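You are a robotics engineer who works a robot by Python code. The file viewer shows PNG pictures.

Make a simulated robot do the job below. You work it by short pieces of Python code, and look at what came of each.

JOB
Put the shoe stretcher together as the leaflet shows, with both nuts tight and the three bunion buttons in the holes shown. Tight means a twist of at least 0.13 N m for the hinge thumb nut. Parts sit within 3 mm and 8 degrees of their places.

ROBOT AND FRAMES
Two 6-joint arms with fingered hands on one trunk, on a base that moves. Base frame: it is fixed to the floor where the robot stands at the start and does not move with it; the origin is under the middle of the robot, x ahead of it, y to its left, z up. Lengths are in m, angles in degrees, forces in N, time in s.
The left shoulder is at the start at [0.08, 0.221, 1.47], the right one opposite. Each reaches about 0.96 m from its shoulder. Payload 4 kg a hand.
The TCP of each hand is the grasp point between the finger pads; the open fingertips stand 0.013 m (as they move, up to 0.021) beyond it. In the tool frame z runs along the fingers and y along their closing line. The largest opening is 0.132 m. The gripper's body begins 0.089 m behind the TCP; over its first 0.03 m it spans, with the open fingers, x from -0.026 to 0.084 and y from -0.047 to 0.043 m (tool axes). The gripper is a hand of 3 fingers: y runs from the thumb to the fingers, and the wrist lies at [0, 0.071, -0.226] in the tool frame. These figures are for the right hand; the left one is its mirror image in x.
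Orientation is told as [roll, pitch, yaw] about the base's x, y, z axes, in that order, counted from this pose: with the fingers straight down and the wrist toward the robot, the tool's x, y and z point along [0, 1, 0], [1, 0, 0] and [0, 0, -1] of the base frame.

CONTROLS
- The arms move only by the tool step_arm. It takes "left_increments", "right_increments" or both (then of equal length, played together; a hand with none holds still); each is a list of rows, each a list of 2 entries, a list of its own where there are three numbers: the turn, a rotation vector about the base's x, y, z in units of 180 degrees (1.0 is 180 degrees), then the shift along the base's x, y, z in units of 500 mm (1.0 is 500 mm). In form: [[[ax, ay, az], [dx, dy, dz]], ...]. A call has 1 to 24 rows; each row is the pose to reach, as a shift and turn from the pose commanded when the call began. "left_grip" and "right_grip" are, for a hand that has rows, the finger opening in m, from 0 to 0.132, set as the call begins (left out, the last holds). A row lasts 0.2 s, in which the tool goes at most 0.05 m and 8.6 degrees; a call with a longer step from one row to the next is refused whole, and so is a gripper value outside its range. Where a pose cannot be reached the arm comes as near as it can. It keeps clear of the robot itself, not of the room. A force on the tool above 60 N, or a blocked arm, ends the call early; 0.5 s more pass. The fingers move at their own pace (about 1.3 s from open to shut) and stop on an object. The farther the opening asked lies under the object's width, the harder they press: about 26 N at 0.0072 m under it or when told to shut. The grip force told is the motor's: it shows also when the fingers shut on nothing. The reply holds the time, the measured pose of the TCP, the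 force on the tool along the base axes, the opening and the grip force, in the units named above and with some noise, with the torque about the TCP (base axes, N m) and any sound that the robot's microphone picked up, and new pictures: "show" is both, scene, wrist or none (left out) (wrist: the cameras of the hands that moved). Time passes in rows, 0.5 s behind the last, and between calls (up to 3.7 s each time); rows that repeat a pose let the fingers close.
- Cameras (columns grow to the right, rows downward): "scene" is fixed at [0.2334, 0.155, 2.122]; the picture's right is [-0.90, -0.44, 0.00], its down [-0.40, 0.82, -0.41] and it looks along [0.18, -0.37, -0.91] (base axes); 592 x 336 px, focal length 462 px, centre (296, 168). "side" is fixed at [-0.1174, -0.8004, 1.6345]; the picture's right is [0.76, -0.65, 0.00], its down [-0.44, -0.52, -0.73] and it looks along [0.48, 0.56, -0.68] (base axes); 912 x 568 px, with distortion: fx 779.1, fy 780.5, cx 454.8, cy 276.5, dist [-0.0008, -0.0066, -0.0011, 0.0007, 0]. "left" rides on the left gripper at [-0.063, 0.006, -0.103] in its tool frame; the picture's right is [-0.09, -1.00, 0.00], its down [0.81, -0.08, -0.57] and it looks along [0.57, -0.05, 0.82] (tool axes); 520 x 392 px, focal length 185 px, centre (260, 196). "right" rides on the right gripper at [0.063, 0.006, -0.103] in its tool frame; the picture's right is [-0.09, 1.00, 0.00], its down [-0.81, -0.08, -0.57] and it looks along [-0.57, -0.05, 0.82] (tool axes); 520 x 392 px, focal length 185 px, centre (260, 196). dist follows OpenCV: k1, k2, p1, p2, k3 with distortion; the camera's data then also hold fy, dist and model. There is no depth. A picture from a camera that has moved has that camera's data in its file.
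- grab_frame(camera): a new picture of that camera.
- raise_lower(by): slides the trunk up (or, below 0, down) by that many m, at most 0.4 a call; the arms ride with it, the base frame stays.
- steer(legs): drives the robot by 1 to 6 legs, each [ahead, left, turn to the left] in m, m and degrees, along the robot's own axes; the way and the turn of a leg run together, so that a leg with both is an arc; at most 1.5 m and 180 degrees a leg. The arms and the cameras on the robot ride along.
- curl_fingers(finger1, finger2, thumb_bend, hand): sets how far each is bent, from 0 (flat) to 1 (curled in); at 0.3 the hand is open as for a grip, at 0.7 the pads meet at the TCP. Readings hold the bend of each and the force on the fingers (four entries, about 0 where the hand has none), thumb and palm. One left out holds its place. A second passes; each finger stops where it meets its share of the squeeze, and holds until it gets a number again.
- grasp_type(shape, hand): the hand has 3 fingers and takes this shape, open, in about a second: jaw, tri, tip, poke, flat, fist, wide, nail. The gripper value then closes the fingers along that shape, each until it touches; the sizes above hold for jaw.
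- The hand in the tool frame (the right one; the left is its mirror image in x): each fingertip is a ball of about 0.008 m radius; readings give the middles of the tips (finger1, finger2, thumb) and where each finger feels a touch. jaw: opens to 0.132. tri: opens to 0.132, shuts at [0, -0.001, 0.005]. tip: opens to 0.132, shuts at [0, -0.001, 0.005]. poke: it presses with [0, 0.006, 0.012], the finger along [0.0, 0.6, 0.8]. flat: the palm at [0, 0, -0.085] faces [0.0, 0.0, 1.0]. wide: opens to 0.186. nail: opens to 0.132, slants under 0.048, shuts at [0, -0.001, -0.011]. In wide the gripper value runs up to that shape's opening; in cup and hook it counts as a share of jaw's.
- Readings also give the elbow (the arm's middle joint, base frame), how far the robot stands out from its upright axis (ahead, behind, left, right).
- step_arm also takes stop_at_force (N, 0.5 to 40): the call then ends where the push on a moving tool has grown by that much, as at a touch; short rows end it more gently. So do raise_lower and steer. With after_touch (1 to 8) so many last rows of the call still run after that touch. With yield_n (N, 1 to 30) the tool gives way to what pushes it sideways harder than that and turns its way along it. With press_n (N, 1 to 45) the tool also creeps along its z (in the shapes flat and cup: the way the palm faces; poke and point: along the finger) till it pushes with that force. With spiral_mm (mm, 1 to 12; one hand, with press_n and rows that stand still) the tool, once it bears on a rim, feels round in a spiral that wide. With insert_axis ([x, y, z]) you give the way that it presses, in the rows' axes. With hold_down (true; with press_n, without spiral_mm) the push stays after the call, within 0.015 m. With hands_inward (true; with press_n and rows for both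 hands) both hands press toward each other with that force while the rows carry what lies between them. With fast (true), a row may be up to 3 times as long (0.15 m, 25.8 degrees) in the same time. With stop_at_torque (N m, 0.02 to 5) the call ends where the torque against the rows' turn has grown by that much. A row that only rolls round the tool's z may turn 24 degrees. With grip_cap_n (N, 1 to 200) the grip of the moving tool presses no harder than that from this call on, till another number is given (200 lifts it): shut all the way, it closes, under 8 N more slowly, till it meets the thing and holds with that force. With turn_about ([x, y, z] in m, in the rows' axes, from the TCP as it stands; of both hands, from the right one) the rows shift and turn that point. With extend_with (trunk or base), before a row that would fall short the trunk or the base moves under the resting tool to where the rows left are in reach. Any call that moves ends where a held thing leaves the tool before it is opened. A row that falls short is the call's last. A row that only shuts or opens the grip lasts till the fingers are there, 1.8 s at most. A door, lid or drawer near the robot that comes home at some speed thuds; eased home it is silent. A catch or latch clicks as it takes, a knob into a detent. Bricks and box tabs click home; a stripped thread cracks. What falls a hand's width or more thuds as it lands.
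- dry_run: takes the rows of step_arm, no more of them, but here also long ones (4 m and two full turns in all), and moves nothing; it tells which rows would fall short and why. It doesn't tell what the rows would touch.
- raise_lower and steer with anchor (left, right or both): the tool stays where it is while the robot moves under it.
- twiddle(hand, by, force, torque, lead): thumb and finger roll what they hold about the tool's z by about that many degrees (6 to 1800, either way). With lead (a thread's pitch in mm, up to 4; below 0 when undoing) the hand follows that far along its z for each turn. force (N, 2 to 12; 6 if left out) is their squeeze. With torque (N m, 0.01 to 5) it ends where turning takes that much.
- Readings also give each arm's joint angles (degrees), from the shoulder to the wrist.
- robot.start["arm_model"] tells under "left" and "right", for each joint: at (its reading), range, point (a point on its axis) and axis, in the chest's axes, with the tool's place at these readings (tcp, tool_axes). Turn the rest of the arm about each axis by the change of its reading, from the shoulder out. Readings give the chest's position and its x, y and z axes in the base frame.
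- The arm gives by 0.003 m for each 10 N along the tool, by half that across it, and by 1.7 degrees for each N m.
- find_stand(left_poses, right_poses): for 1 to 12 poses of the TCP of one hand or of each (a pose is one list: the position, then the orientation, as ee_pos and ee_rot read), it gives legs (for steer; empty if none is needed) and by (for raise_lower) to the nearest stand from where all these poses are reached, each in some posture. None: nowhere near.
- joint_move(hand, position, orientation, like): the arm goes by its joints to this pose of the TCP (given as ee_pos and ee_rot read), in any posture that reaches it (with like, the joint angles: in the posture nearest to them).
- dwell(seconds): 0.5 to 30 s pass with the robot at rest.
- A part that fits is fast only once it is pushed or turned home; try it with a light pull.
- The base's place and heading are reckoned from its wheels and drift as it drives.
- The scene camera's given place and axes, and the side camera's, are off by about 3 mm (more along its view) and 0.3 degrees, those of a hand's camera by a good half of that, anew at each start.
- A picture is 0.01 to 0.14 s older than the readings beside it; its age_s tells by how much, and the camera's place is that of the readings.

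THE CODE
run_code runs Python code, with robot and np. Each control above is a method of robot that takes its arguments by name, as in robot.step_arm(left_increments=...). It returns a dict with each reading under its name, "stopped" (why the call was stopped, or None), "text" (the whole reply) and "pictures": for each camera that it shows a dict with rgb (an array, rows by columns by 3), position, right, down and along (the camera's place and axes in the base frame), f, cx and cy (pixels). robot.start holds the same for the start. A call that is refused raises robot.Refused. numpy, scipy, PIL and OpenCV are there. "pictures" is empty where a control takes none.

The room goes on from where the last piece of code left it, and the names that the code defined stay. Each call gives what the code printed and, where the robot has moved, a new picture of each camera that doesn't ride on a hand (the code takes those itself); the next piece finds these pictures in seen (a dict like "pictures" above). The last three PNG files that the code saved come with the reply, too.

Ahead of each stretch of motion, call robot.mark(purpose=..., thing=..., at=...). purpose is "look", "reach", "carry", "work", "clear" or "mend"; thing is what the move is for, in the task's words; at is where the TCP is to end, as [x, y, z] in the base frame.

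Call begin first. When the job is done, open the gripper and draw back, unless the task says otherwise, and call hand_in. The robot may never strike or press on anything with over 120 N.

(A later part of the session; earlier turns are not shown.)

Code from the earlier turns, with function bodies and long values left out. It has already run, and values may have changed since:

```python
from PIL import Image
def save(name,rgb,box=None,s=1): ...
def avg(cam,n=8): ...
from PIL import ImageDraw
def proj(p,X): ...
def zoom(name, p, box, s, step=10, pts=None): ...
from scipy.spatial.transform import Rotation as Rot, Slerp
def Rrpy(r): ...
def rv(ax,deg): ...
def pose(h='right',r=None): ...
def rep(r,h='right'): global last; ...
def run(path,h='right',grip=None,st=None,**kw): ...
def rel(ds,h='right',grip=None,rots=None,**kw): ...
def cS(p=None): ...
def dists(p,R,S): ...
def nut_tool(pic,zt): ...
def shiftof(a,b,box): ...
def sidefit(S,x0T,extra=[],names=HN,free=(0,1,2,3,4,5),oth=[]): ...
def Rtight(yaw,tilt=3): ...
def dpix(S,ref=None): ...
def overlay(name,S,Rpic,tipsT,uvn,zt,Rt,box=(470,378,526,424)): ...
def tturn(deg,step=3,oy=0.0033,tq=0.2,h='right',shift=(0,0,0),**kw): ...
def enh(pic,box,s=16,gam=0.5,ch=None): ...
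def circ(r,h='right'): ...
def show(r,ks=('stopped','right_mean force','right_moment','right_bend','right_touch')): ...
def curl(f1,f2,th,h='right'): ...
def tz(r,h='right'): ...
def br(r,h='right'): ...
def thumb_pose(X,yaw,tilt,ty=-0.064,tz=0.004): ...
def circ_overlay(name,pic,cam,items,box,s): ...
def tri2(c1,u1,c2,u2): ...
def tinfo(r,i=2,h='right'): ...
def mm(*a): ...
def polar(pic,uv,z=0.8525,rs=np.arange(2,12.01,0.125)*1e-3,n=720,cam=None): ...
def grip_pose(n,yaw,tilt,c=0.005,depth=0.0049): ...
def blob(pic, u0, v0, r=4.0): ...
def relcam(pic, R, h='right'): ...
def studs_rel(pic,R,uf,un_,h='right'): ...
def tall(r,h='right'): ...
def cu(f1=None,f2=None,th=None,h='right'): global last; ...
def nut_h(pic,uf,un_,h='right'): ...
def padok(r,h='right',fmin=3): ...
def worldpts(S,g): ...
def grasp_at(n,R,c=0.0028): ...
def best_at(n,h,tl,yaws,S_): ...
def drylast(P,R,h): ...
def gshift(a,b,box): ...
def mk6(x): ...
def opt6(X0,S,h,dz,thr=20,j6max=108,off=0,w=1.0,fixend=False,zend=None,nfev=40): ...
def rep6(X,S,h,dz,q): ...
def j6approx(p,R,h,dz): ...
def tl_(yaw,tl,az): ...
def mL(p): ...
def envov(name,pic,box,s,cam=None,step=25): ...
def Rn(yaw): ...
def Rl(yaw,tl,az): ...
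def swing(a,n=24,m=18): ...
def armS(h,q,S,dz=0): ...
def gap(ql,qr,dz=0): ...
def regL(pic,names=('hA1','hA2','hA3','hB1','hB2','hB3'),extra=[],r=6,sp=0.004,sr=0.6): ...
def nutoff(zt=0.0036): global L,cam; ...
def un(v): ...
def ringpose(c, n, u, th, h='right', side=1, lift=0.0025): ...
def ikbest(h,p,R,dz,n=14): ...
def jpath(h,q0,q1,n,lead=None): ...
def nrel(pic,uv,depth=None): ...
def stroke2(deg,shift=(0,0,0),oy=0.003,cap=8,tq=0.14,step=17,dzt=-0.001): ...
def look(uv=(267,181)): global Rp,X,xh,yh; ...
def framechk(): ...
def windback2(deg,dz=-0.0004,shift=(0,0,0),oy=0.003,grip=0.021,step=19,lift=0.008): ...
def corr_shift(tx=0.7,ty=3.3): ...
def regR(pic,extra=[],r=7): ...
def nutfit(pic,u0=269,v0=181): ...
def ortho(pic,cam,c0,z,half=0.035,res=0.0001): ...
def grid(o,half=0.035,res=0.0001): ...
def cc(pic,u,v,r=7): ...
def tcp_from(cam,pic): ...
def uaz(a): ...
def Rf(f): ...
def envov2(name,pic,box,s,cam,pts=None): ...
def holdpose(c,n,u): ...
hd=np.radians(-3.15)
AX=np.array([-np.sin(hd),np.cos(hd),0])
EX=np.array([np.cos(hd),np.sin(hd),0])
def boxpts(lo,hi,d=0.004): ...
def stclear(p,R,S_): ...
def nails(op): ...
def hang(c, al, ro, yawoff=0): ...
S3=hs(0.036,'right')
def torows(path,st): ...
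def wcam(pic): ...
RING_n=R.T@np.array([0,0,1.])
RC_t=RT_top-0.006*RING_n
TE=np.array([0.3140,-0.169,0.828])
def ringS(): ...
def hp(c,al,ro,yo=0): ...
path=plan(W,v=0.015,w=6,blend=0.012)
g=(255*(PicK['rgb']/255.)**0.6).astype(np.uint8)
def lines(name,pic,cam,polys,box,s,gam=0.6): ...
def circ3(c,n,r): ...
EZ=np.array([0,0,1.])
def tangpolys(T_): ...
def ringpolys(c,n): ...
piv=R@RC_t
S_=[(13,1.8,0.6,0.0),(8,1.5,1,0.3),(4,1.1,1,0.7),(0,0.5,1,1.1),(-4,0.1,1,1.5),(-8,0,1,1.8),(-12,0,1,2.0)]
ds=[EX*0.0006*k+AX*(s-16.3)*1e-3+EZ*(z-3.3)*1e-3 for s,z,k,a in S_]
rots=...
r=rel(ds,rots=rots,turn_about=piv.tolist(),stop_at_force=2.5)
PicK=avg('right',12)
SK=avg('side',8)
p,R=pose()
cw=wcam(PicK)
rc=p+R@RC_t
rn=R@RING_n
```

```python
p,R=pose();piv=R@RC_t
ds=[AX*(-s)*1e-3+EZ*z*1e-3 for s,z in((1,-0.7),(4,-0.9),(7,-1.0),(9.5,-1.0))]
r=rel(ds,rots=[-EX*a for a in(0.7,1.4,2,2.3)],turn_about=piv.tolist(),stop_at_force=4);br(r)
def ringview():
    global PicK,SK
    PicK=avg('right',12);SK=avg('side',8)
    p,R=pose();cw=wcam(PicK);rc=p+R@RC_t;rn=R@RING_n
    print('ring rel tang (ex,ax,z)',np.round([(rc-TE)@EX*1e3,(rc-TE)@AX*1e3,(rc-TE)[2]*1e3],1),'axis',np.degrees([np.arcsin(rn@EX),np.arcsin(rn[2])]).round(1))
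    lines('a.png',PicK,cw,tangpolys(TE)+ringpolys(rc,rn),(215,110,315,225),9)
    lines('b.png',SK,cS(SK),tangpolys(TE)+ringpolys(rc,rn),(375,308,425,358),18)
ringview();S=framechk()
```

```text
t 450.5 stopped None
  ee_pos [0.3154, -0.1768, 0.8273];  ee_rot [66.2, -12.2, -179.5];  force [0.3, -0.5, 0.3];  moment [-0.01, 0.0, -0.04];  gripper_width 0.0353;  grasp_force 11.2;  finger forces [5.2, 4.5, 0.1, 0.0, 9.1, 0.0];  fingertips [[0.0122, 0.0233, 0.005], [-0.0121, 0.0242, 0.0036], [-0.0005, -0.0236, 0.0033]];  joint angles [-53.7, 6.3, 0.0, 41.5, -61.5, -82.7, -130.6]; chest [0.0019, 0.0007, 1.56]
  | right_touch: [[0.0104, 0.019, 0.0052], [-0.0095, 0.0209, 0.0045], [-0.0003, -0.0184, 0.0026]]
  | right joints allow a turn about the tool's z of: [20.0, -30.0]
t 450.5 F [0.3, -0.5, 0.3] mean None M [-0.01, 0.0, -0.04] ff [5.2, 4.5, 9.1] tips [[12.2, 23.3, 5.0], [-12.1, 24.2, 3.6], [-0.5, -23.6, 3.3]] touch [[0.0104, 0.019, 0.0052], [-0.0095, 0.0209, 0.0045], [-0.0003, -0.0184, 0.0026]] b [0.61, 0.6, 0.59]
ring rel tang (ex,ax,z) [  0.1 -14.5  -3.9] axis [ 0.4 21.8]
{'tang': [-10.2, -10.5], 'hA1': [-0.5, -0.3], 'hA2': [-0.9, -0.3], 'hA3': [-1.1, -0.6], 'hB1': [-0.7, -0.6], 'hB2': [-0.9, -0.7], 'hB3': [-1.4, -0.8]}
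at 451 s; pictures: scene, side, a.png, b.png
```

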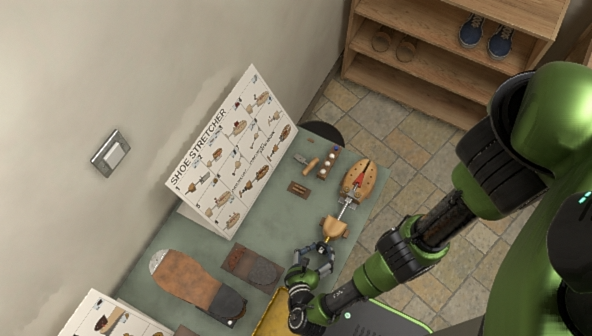

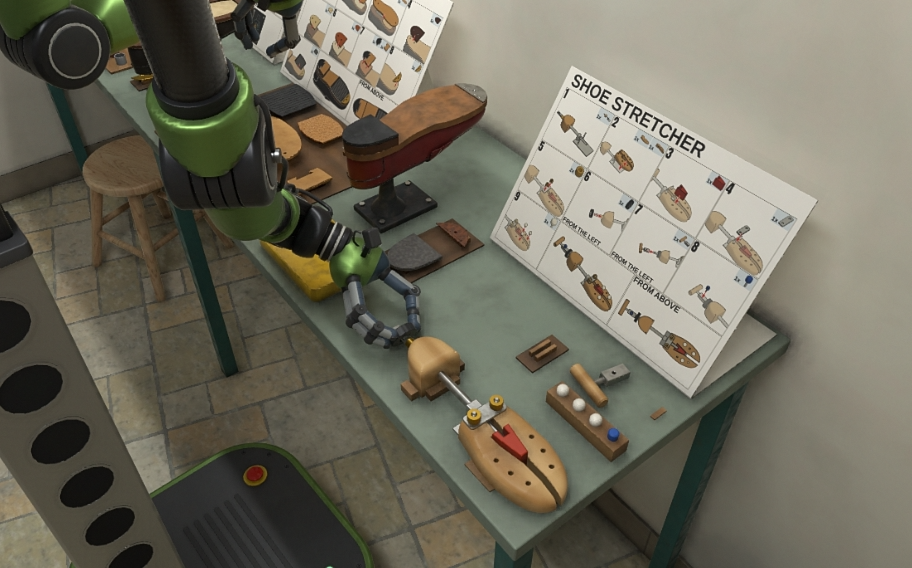

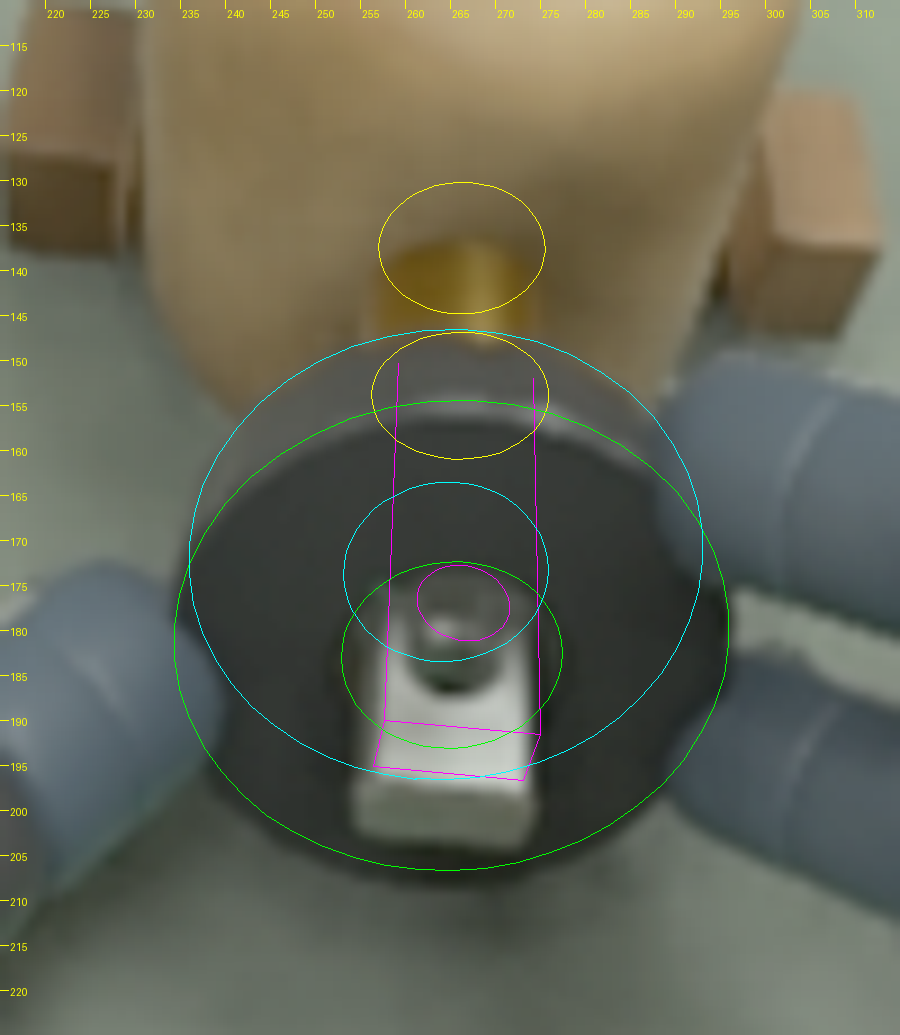

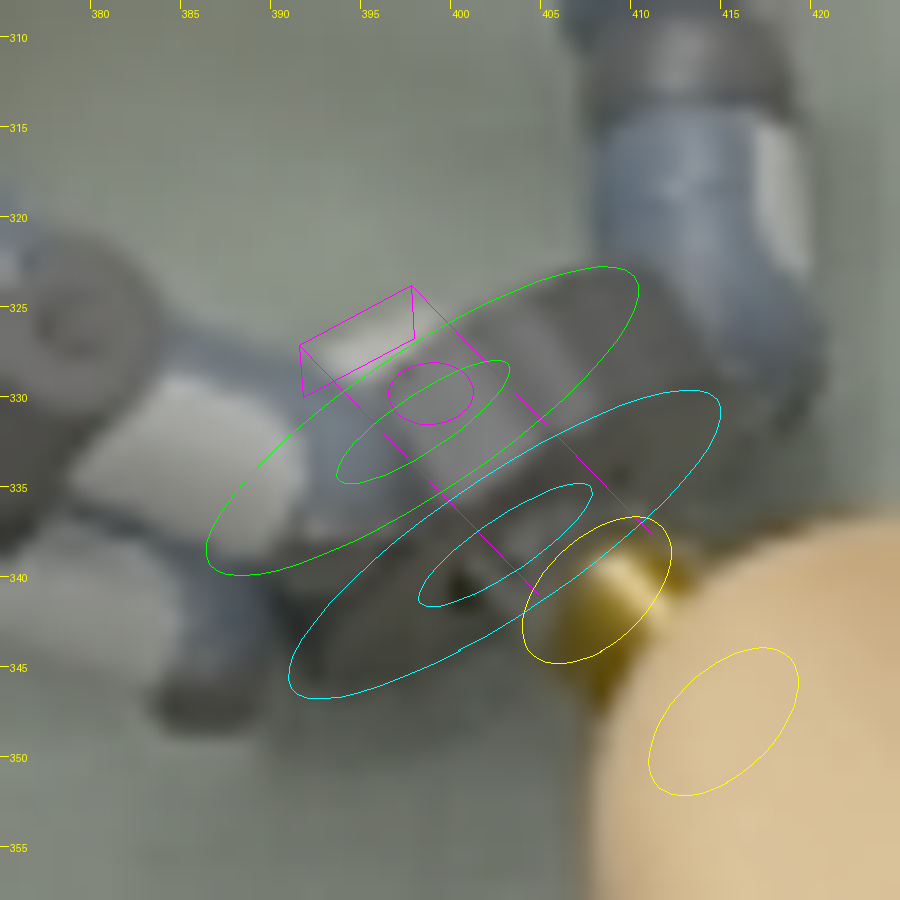

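```python
p,R=pose();BP=np.array([0,0.001,0.0045])
Rn_=rv([0,0,1],np.degrees(hd))@rv([0,1,0],0)@rv([1,0,0],-50)@Rrpy([0,0,180]);Rn_=Rot.from_rotvec(np.radians(6)*AX).as_matrix()@Rn_
print(Rn_.T@AX,Rn_[:,1])
dv=Rot.from_matrix(Rn_@R.T).as_rotvec()*180/np.pi;print(dv)
s=-AX*0.0045-EZ*0.003
robot.mark(purpose='reach',thing='black ring',at=(p+s).round(4).tolist())
us=[0,0,0.3,0.7,1]
r=rel([s*u for u in us],grip=0.048,rots=[dv*u for u in us],turn_about=(R@BP).tolist());br(r)
RC_t=BP.copy();p,R=pose();RING_n=R.T@AX
ringview()
```

```text
[-0.6428  0.     -0.766 ] [-0.993   0.0546  0.1045]
[15.8636 -6.5297 -6.1861]
t 453.0 stopped None
  ee_pos [0.3149, -0.1831, 0.8276];  ee_rot [50.0, -5.8, 176.9];  force [0.6, 0.2, 0.3];  moment [0.01, 0.04, -0.01];  gripper_width 0.0473;  grasp_force 0.1;  finger forces [0.1, 0.0, 0.0, 0.0, 0.1, 0.1];  fingertips [[0.0122, 0.033, 0.0058], [-0.012, 0.0324, 0.0053], [-0.0003, -0.033, 0.004]];  joint angles [-48.5, -4.9, 0.0, 65.1, -57.3, -78.8, -127.9]; chest [0.0022, 0.0015, 1.5583]
  | right joints allow a turn about the tool's z of: [70.0, -30.0]
t 453.0 F [0.6, 0.2, 0.3] mean None M [0.01, 0.04, -0.01] ff [0.1, 0.0, 0.1] tips [[12.2, 33.0, 5.8], [-12.0, 32.4, 5.3], [-0.3, -33.0, 4.0]] touch None b [0.56, 0.55, 0.56]
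ring rel tang (ex,ax,z) [  0.4 -17.5  -3.2] axis [0. 0.]
at 453 s; pictures: scene, side, a.png, b.png
```

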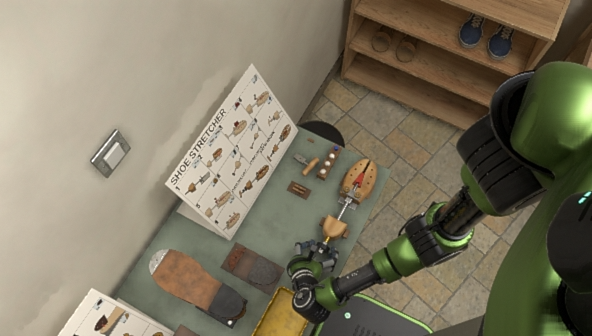

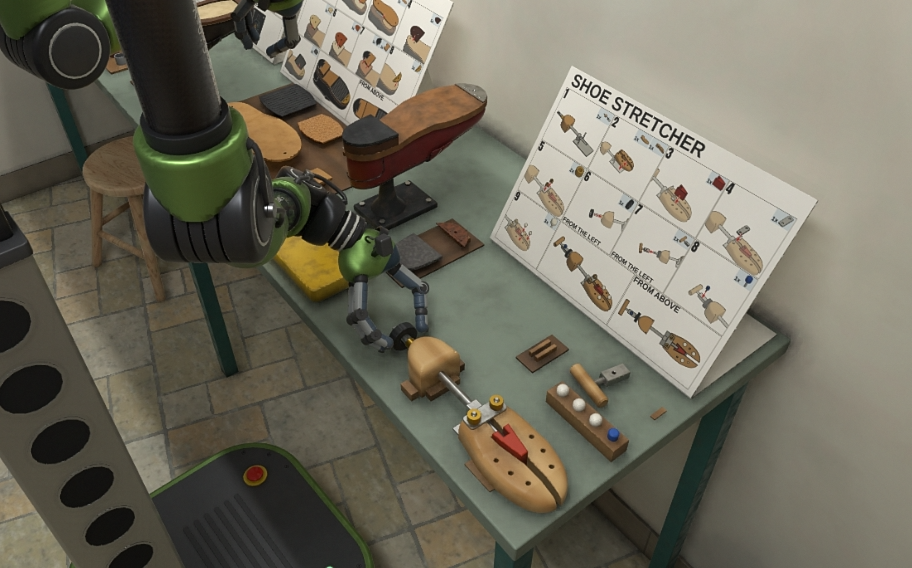

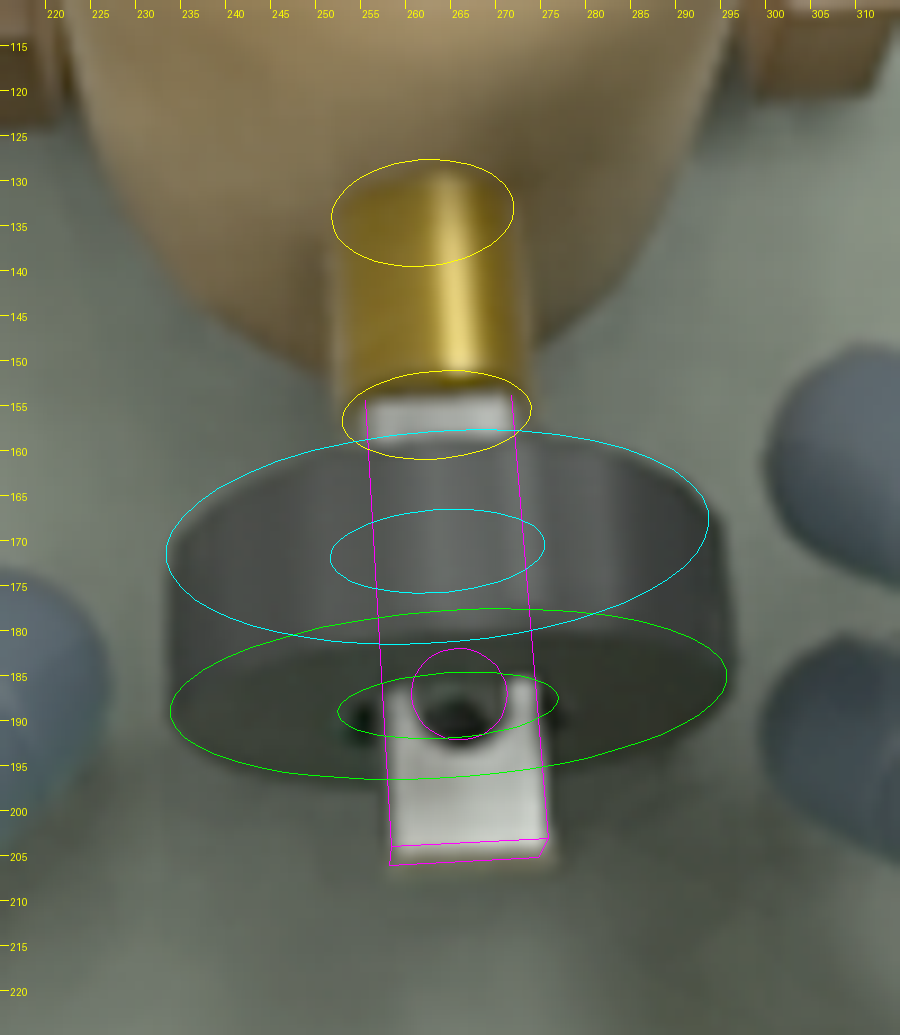

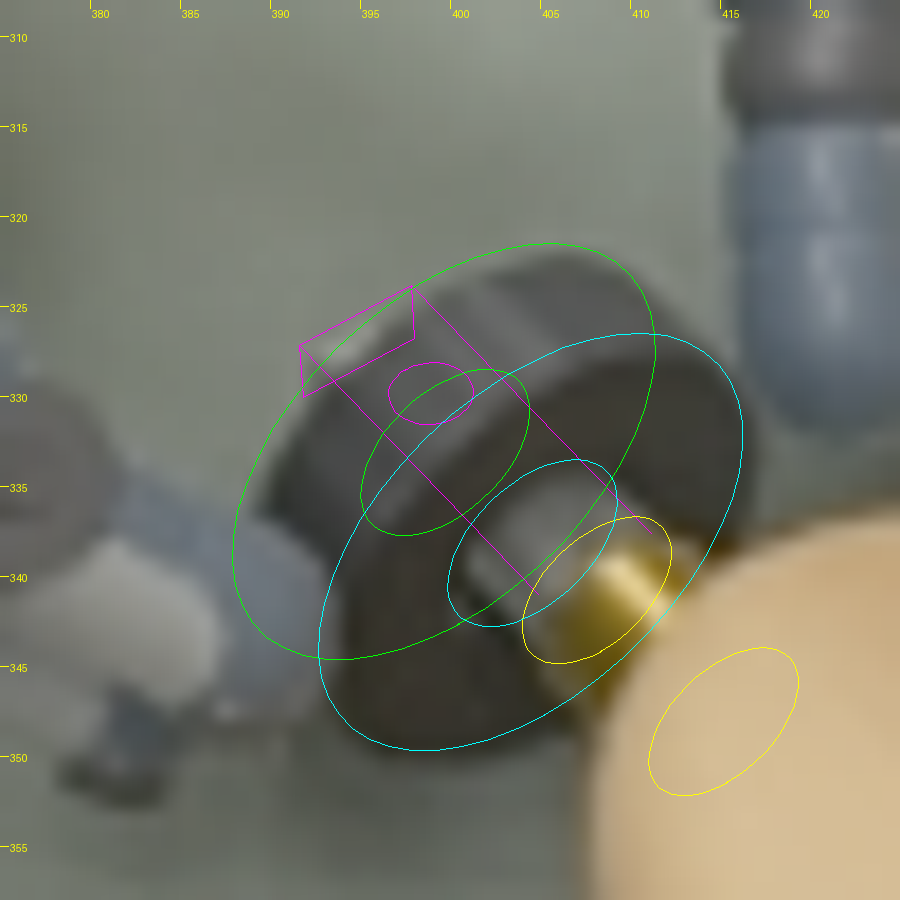

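```python
s=AX*0.0008-EX*0.0003
r=rel([s]*5,grip=0.024,grip_cap_n=6);br(r)
ringview()
```

```text
t 454.4 stopped None
  ee_pos [0.3157, -0.1819, 0.8267];  ee_rot [50.0, -5.9, 176.9];  force [1.2, -1.4, -0.3];  moment [-0.01, -0.01, 0.0];  gripper_width 0.0357;  grasp_force 5.9;  finger forces [2.2, 2.5, 0.0, 0.0, 4.8, 0.1];  fingertips [[0.012, 0.0253, 0.0047], [-0.0111, 0.0261, 0.0054], [0.0005, -0.0248, 0.003]];  joint angles [-48.7, -4.8, 0.0, 65.0, -57.3, -78.9, -127.8]; chest [0.002, 0.0012, 1.5583]
  | left_mean force: [-0.27, 0.21, -0.21]
  | right_mean force: [0.36, -0.37, -0.02]
  | right_touch: [[0.0093, 0.0193, 0.006], [-0.0092, 0.0203, 0.0061], [-0.0006, -0.0186, 0.004]]
  | right joints allow a turn about the tool's z of: [70.0, -30.0]
t 454.4 F [1.2, -1.4, -0.3] mean [0.36, -0.37, -0.02] M [-0.01, -0.01, 0.0] ff [2.2, 2.5, 4.8] tips [[12.0, 25.3, 4.7], [-11.1, 26.1, 5.4], [0.5, -24.8, 3.0]] touch [[0.0093, 0.0193, 0.006], [-0.0092, 0.0203, 0.0061], [-0.0006, -0.0186, 0.004]] b [0.6, 0.59, 0.59]
ring rel tang (ex,ax,z) [  1.1 -16.2  -4.1] axis [-0. -0.]
at 454 s; pictures: scene, side, a.png, b.png
```

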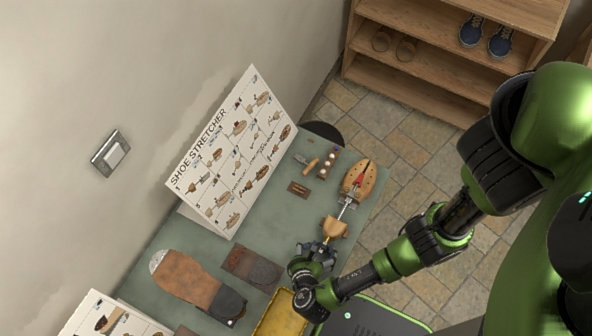

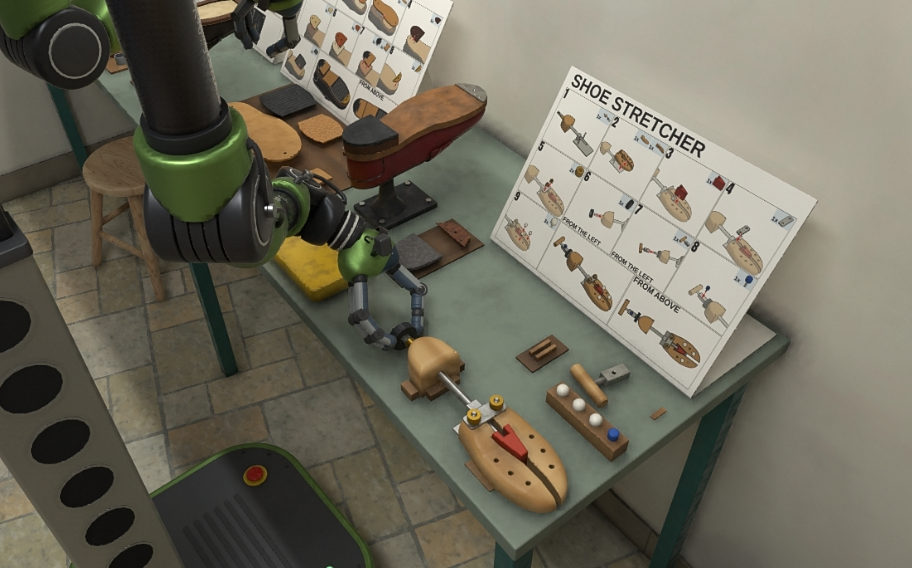

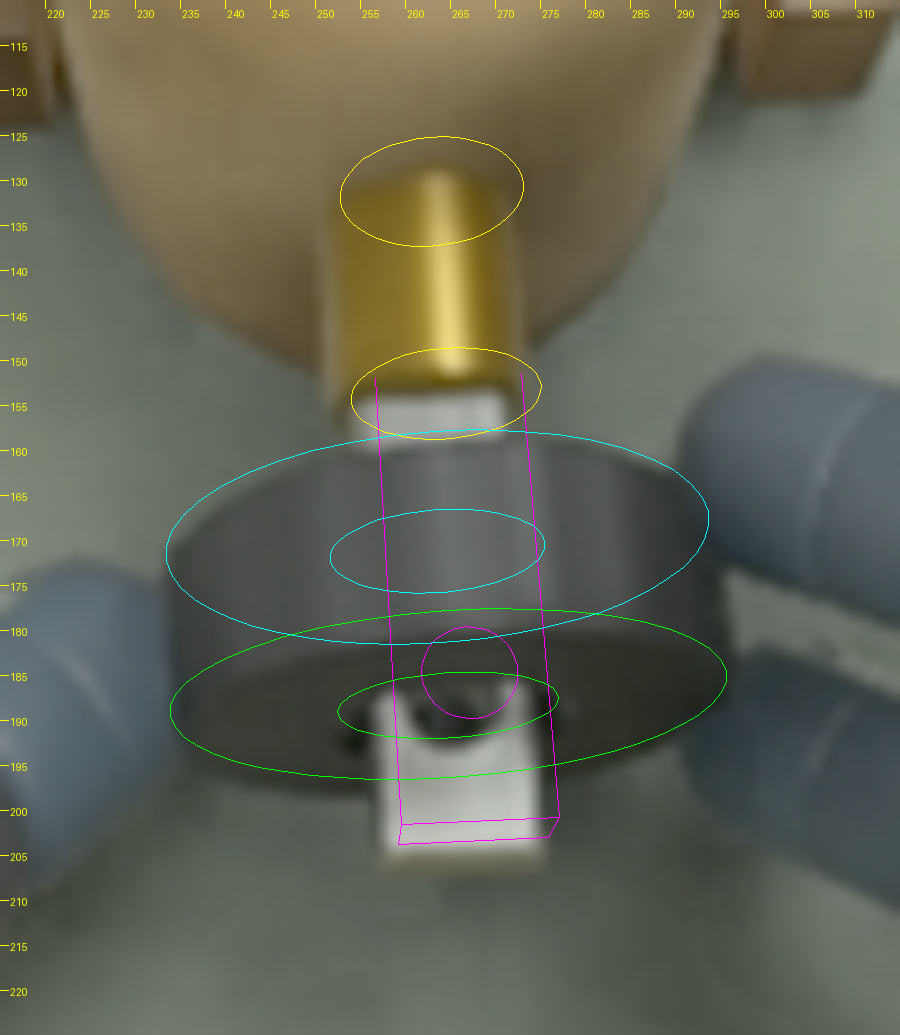

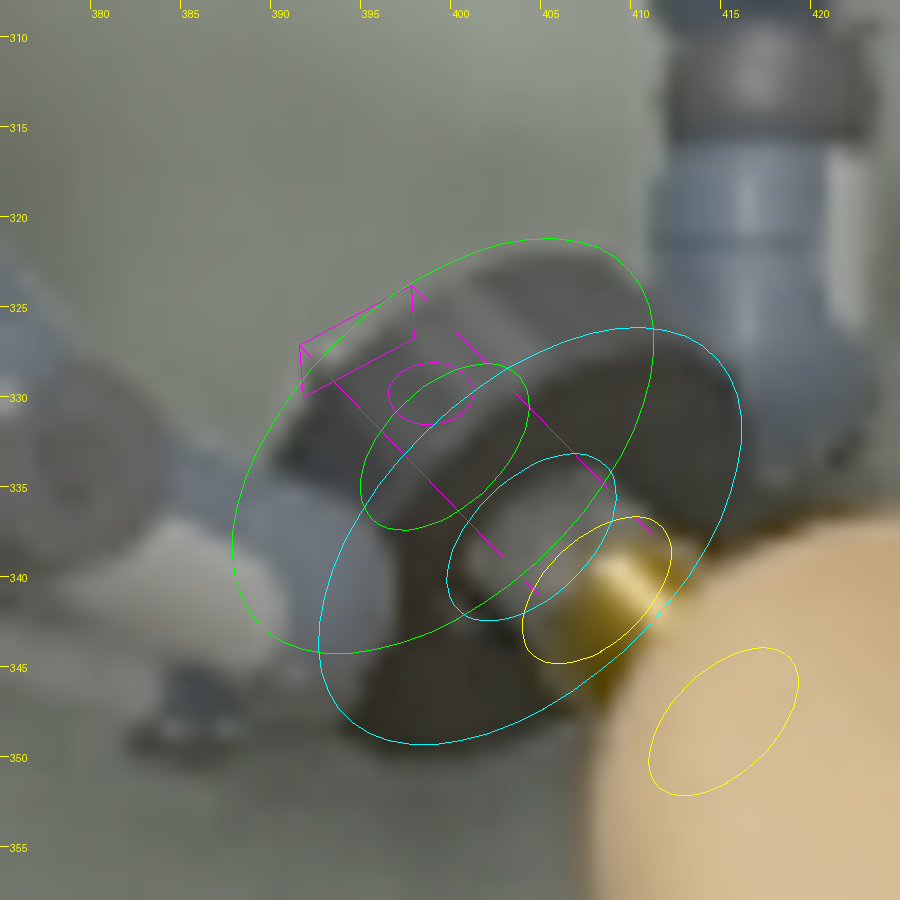

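```python
p,R=pose()
ds=[-AX*s*1e-3+EZ*z*1e-3 for s,z in((2,2),(6,3.1),(10,3.1),(13,3.1),(16,3.1),(20,3.1),(23,3.1),(25,3.1),(26.5,3.1),(28,3.1),(29.5,3.1))]
robot.mark(purpose='work',thing='black ring',at=(p+ds[-3]).round(4).tolist())
r=rel(ds,stop_at_force=3);br(r)
ringview();S=framechk()
```

```text
t 456.4 stopped stopped in row 7 (right hand): the force on the tool changed by as much as was asked; the commanded pose now lies on the row's line, as far along as the tool got
  ee_pos [0.3142, -0.2001, 0.8297];  ee_rot [50.0, -5.8, 176.8];  force [1.7, 1.8, 0.2];  moment [-0.01, 0.02, -0.02];  gripper_width 0.0336;  grasp_force 6.1;  finger forces [2.0, 2.0, 0.0, 0.0, 3.5, 0.0];  fingertips [[0.012, 0.0233, 0.0049], [-0.012, 0.0219, 0.0048], [-0.0003, -0.0225, 0.0025]];  joint angles [-46.5, -7.0, 0.0, 67.9, -58.0, -77.7, -129.4]; chest [0.0024, -0.0006, 1.5584]
  | right_touch: [[0.01, 0.0203, 0.0044], [-0.0072, 0.0212, 0.0092], [-0.0003, -0.0179, 0.0036]]
  | right joints allow a turn about the tool's z of: [80.0, -30.0]
  | stopped in row 7 (right hand): the force on the tool changed by as much as was asked; the commanded pose now lies on the row's line, as far along as the tool got
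t 456.4 F [1.7, 1.8, 0.2] mean None M [-0.01, 0.02, -0.02] ff [2.0, 2.0, 3.5] tips [[12.0, 23.3, 4.9], [-12.0, 21.9, 4.8], [-0.3, -22.5, 2.5]] touch [[0.01, 0.0203, 0.0044], [-0.0072, 0.0212, 0.0092], [-0.0003, -0.0179, 0.0036]] b [0.61, 0.62, 0.6]
ring rel tang (ex,ax,z) [  0.6 -34.5  -1.1] axis [0.1 0. ]
{'tang': [2.2, -0.8], 'hA1': [-0.5, -0.4], 'hA2': [-0.8, -0.4], 'hA3': [-1.0, -0.6], 'hB1': [-0.6, -0.6], 'hB2': [-0.8, -0.7], 'hB3': [-1.4, -0.7]}
at 456 s; pictures: scene, side, a.png, b.png
```

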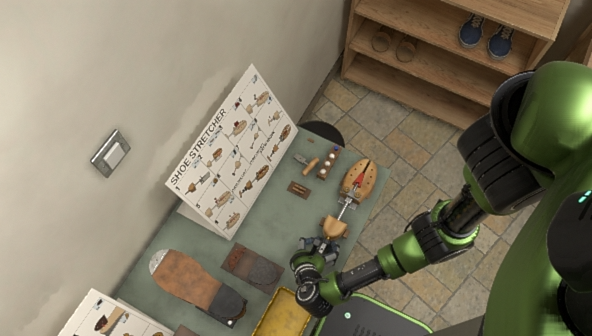

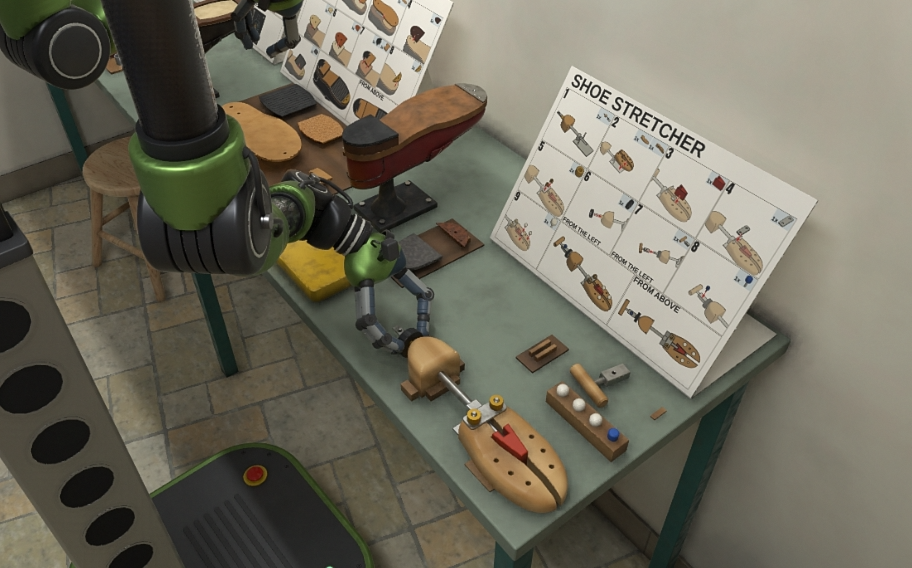

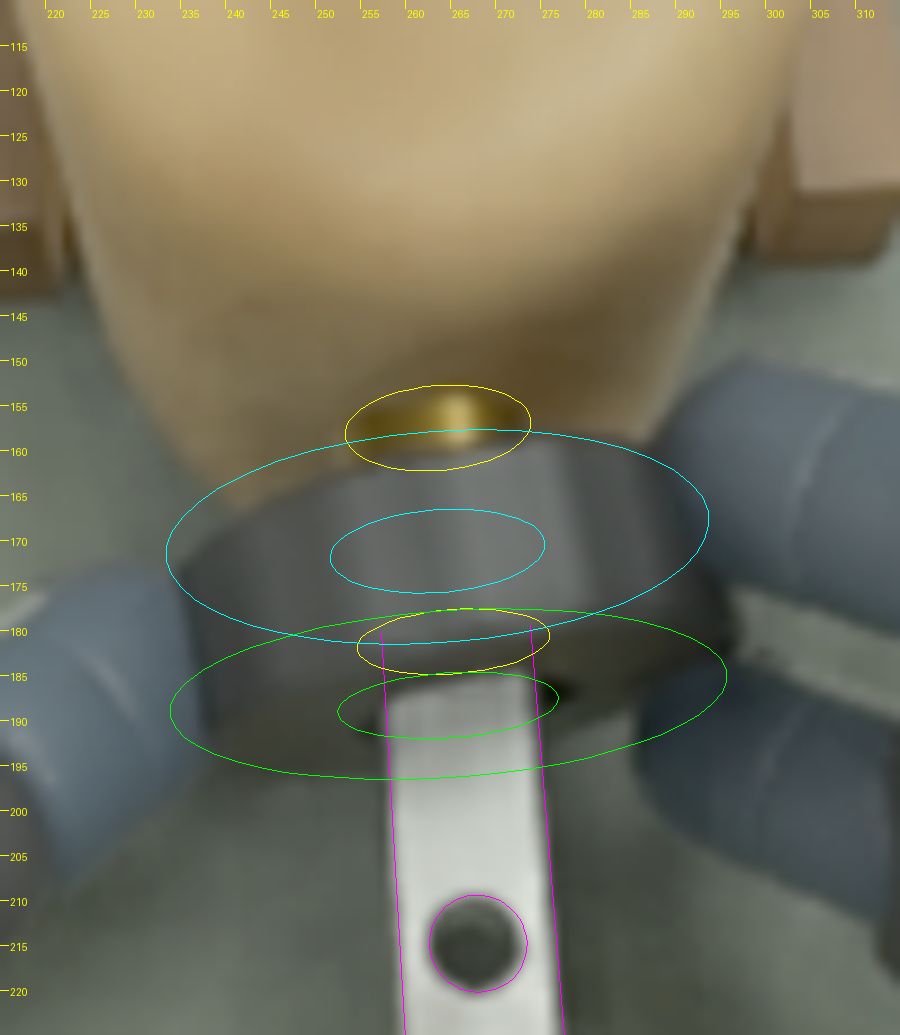

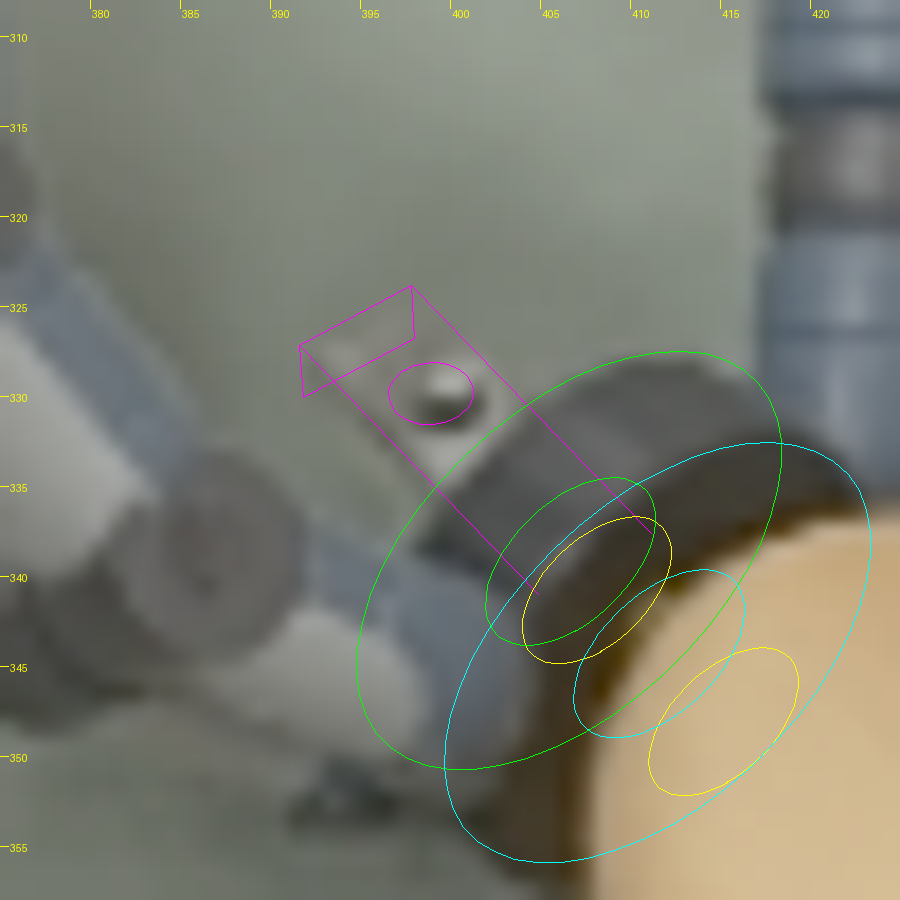

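```python
p,R=pose()
st_=[(0,0.5,3),(1.5,0.7,6),(4,0.7,7),(6,0.7,7),(8,0.7,7),(9.5,0.7,7),(11,0.7,7),(12.5,0.7,7)]
r=rel([-AX*s*1e-3+EX*x*1e-3 for s,x,a in st_],rots=[[0,0,-a] for s,x,a in st_],turn_about=(R@RC_t).tolist(),stop_at_force=4);br(r)
p,R=pose();RING_n=R.T@AX
ringview();S=framechk()
```

```text
t 458.7 stopped stopped in row 8 (right hand): the force on the tool changed by as much as was asked; the commanded pose now lies on the row's line, as far along as the tool got
  ee_pos [0.3147, -0.2084, 0.8308];  ee_rot [50.1, -6.2, 169.8];  force [0.2, 1.1, 0.8];  moment [0.02, -0.01, -0.01];  gripper_width 0.0315;  grasp_force 5.6;  finger forces [3.3, 4.3, 0.0, 0.0, 5.0, 0.0];  fingertips [[0.012, 0.0233, 0.0049], [-0.012, 0.0219, 0.0048], [0.0004, -0.0218, 0.0029]];  joint angles [-42.5, -5.1, 0.0, 66.1, -56.7, -79.9, -128.2]; chest [0.0024, -0.0002, 1.5583]
  | right_touch: [[0.0099, 0.0203, 0.0055], [-0.0066, 0.0214, 0.011], [0.0001, -0.0178, 0.0043]]
  | right joints allow a turn about the tool's z of: [70.0, -30.0]
  | stopped in row 8 (right hand): the force on the tool changed by as much as was asked; the commanded pose now lies on the row's line, as far along as the tool got
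t 458.7 F [0.2, 1.1, 0.8] mean None M [0.02, -0.01, -0.01] ff [3.3, 4.3, 5.0] tips [[12.0, 23.3, 4.9], [-12.0, 21.9, 4.8], [0.4, -21.8, 2.9]] touch [[0.0099, 0.0203, 0.0055], [-0.0066, 0.0214, 0.011], [0.0001, -0.0178, 0.0043]] b [0.6, 0.62, 0.61]
ring rel tang (ex,ax,z) [  1.1 -42.6   0. ] axis [0. 0.]
{'tang': [1.9, -1.0], 'hA1': [-0.5, -0.6], 'hA2': [-0.7, -0.5], 'hA3': [-0.9, -0.6], 'hB1': [-0.6, -0.6], 'hB2': [-0.8, -0.7], 'hB3': [-1.3, -0.8]}
at 459 s; pictures: scene, side, a.png, b.png
```

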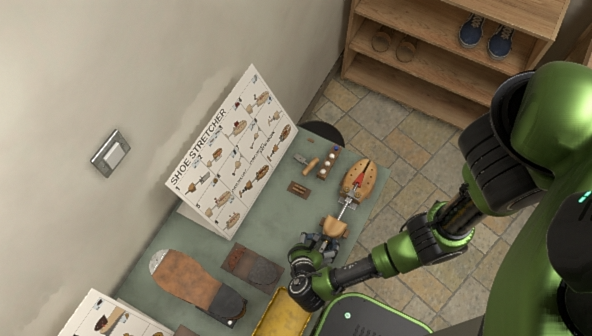

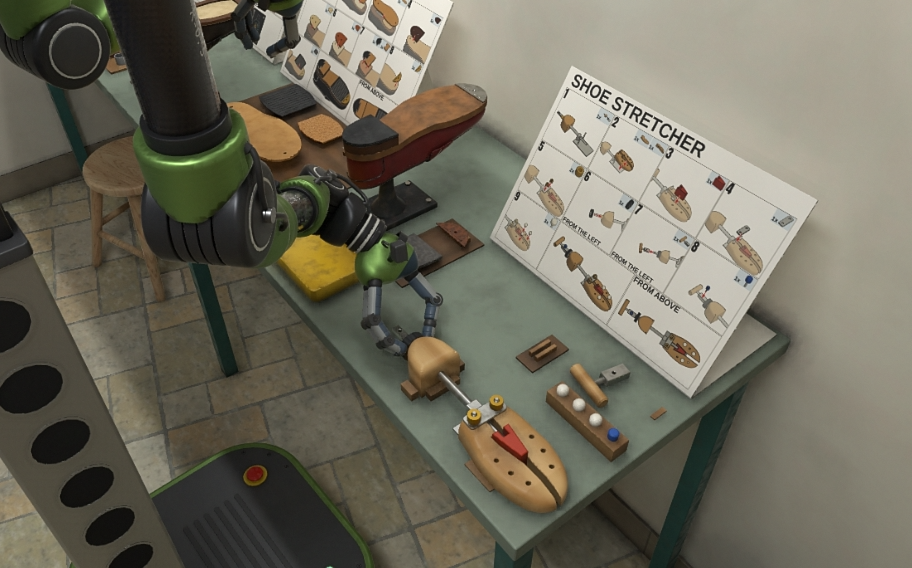

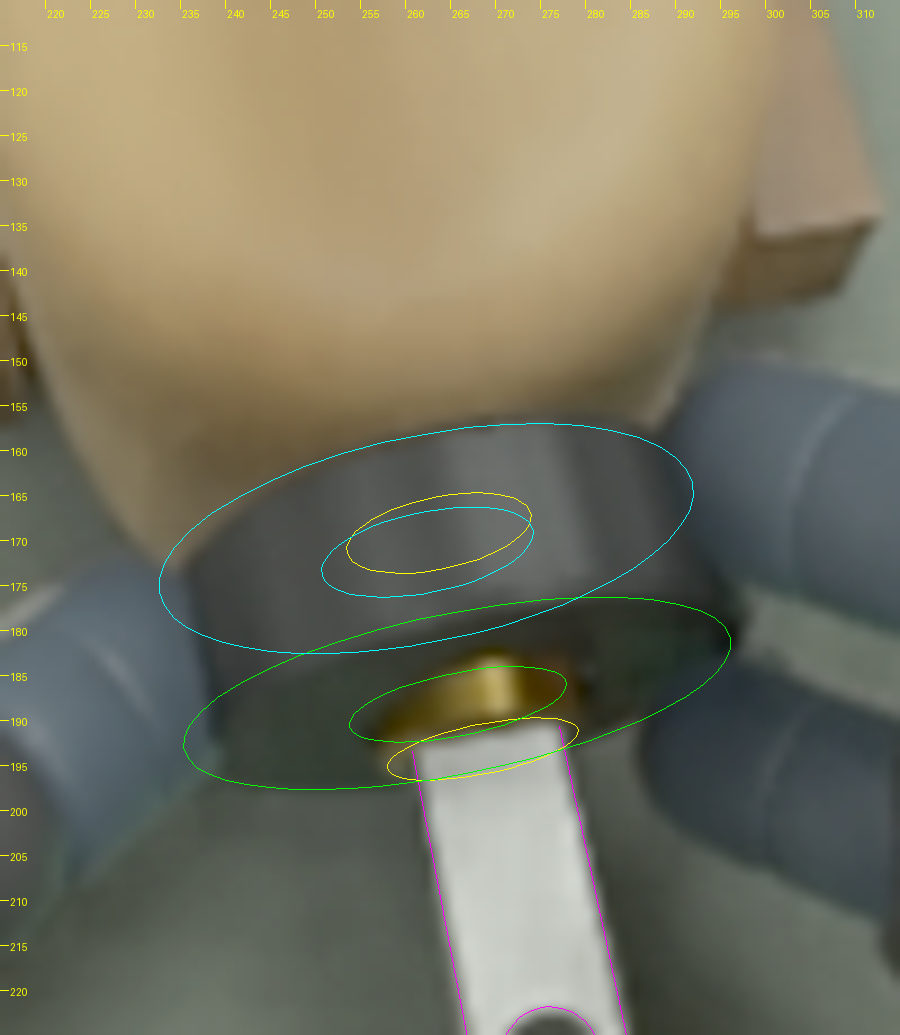

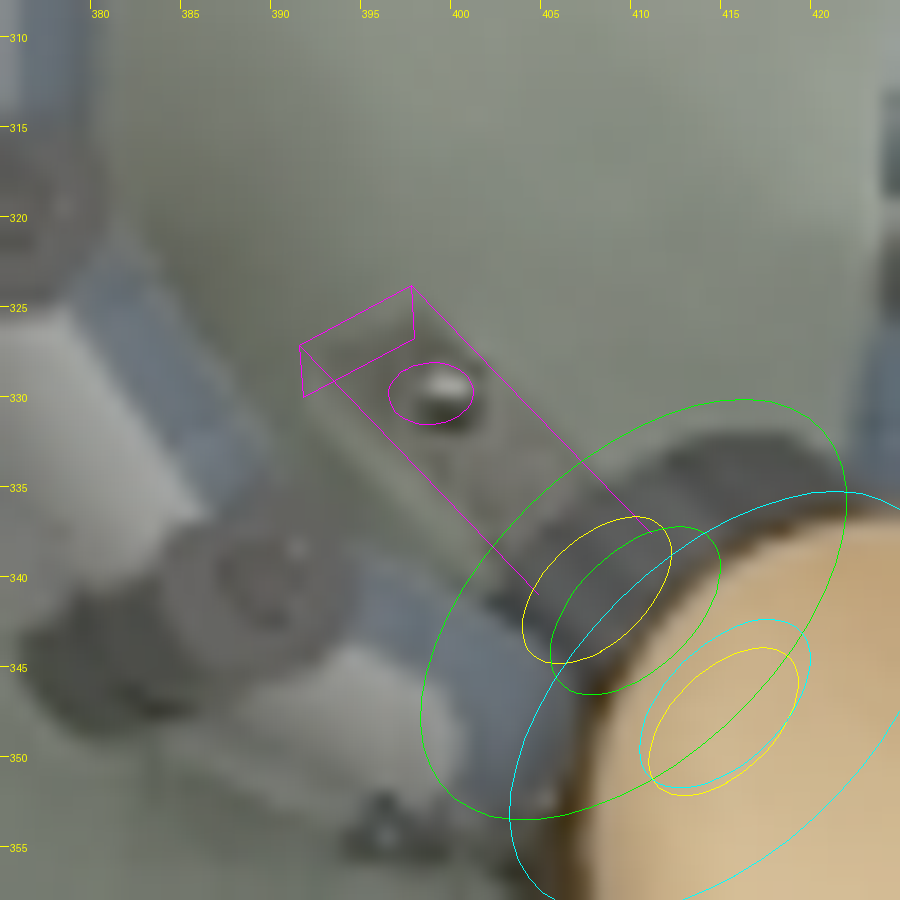

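```python
p,R=pose()
robot.mark(purpose='clear',thing='black ring',at=(p+[0,0.004,0.04]).round(4).tolist())
r=rel([[0,0,0],AX*0.0005,AX*0.001,AX*0.002+EZ*0.004,AX*0.004+EZ*0.012],grip=0.05);br(r)
r=robot.raise_lower(by=0.028);rep(r)
PicK=avg('right',12);SK=avg('side',10);CK=avg('scene',8)
zoom('a.png',(255*(PicK['rgb']/255.)**0.6).astype(np.uint8),(215,100,315,225),8,5)
zoom('b.png',(255*(SK['rgb']/255.)**0.8).astype(np.uint8),(560,350,645,415),13,5)
```

```text
t 461.1 stopped None
  ee_pos [0.315, -0.2053, 0.8418];  ee_rot [50.1, -6.2, 169.9];  force [0.1, 0.1, -0.3];  moment [0.0, -0.02, -0.01];  gripper_width 0.0495;  grasp_force 0.1;  finger forces [0.1, 0.0, 0.0, 0.0, 0.1, 0.0];  fingertips [[0.0121, 0.033, 0.0049], [-0.012, 0.0325, 0.0061], [-0.0001, -0.0342, 0.0039]];  joint angles [-43.1, -6.0, 0.0, 69.3, -56.2, -81.6, -129.9]; chest [0.0022, -0.0002, 1.5583]
  | right joints allow a turn about the tool's z of: [70.0, -30.0]
t 461.1 F [0.1, 0.1, -0.3] mean None M [0.0, -0.02, -0.01] ff [0.1, 0.0, 0.1] tips [[12.1, 33.0, 4.9], [-12.0, 32.5, 6.1], [-0.1, -34.2, 3.9]] touch None b [0.55, 0.54, 0.55]
t 462.2 stopped None
  ee_pos [0.3163, -0.2039, 0.8691];  ee_rot [50.1, -6.2, 169.9];  force [-0.1, 0.3, -0.7];  moment [0.0, 0.0, -0.02];  gripper_width 0.0495;  grasp_force 0.0;  finger forces [0.0, 0.1, 0.0, 0.0, 0.1, 0.0];  fingertips [[0.0121, 0.033, 0.0049], [-0.012, 0.0325, 0.0061], [-0.0001, -0.0342, 0.0039]];  joint angles [-43.0, -5.9, 0.0, 69.2, -56.2, -81.6, -129.9]; chest [0.0025, 0.0009, 1.5873]
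at 462 s; pictures: scene, side, a.png, b.png
```

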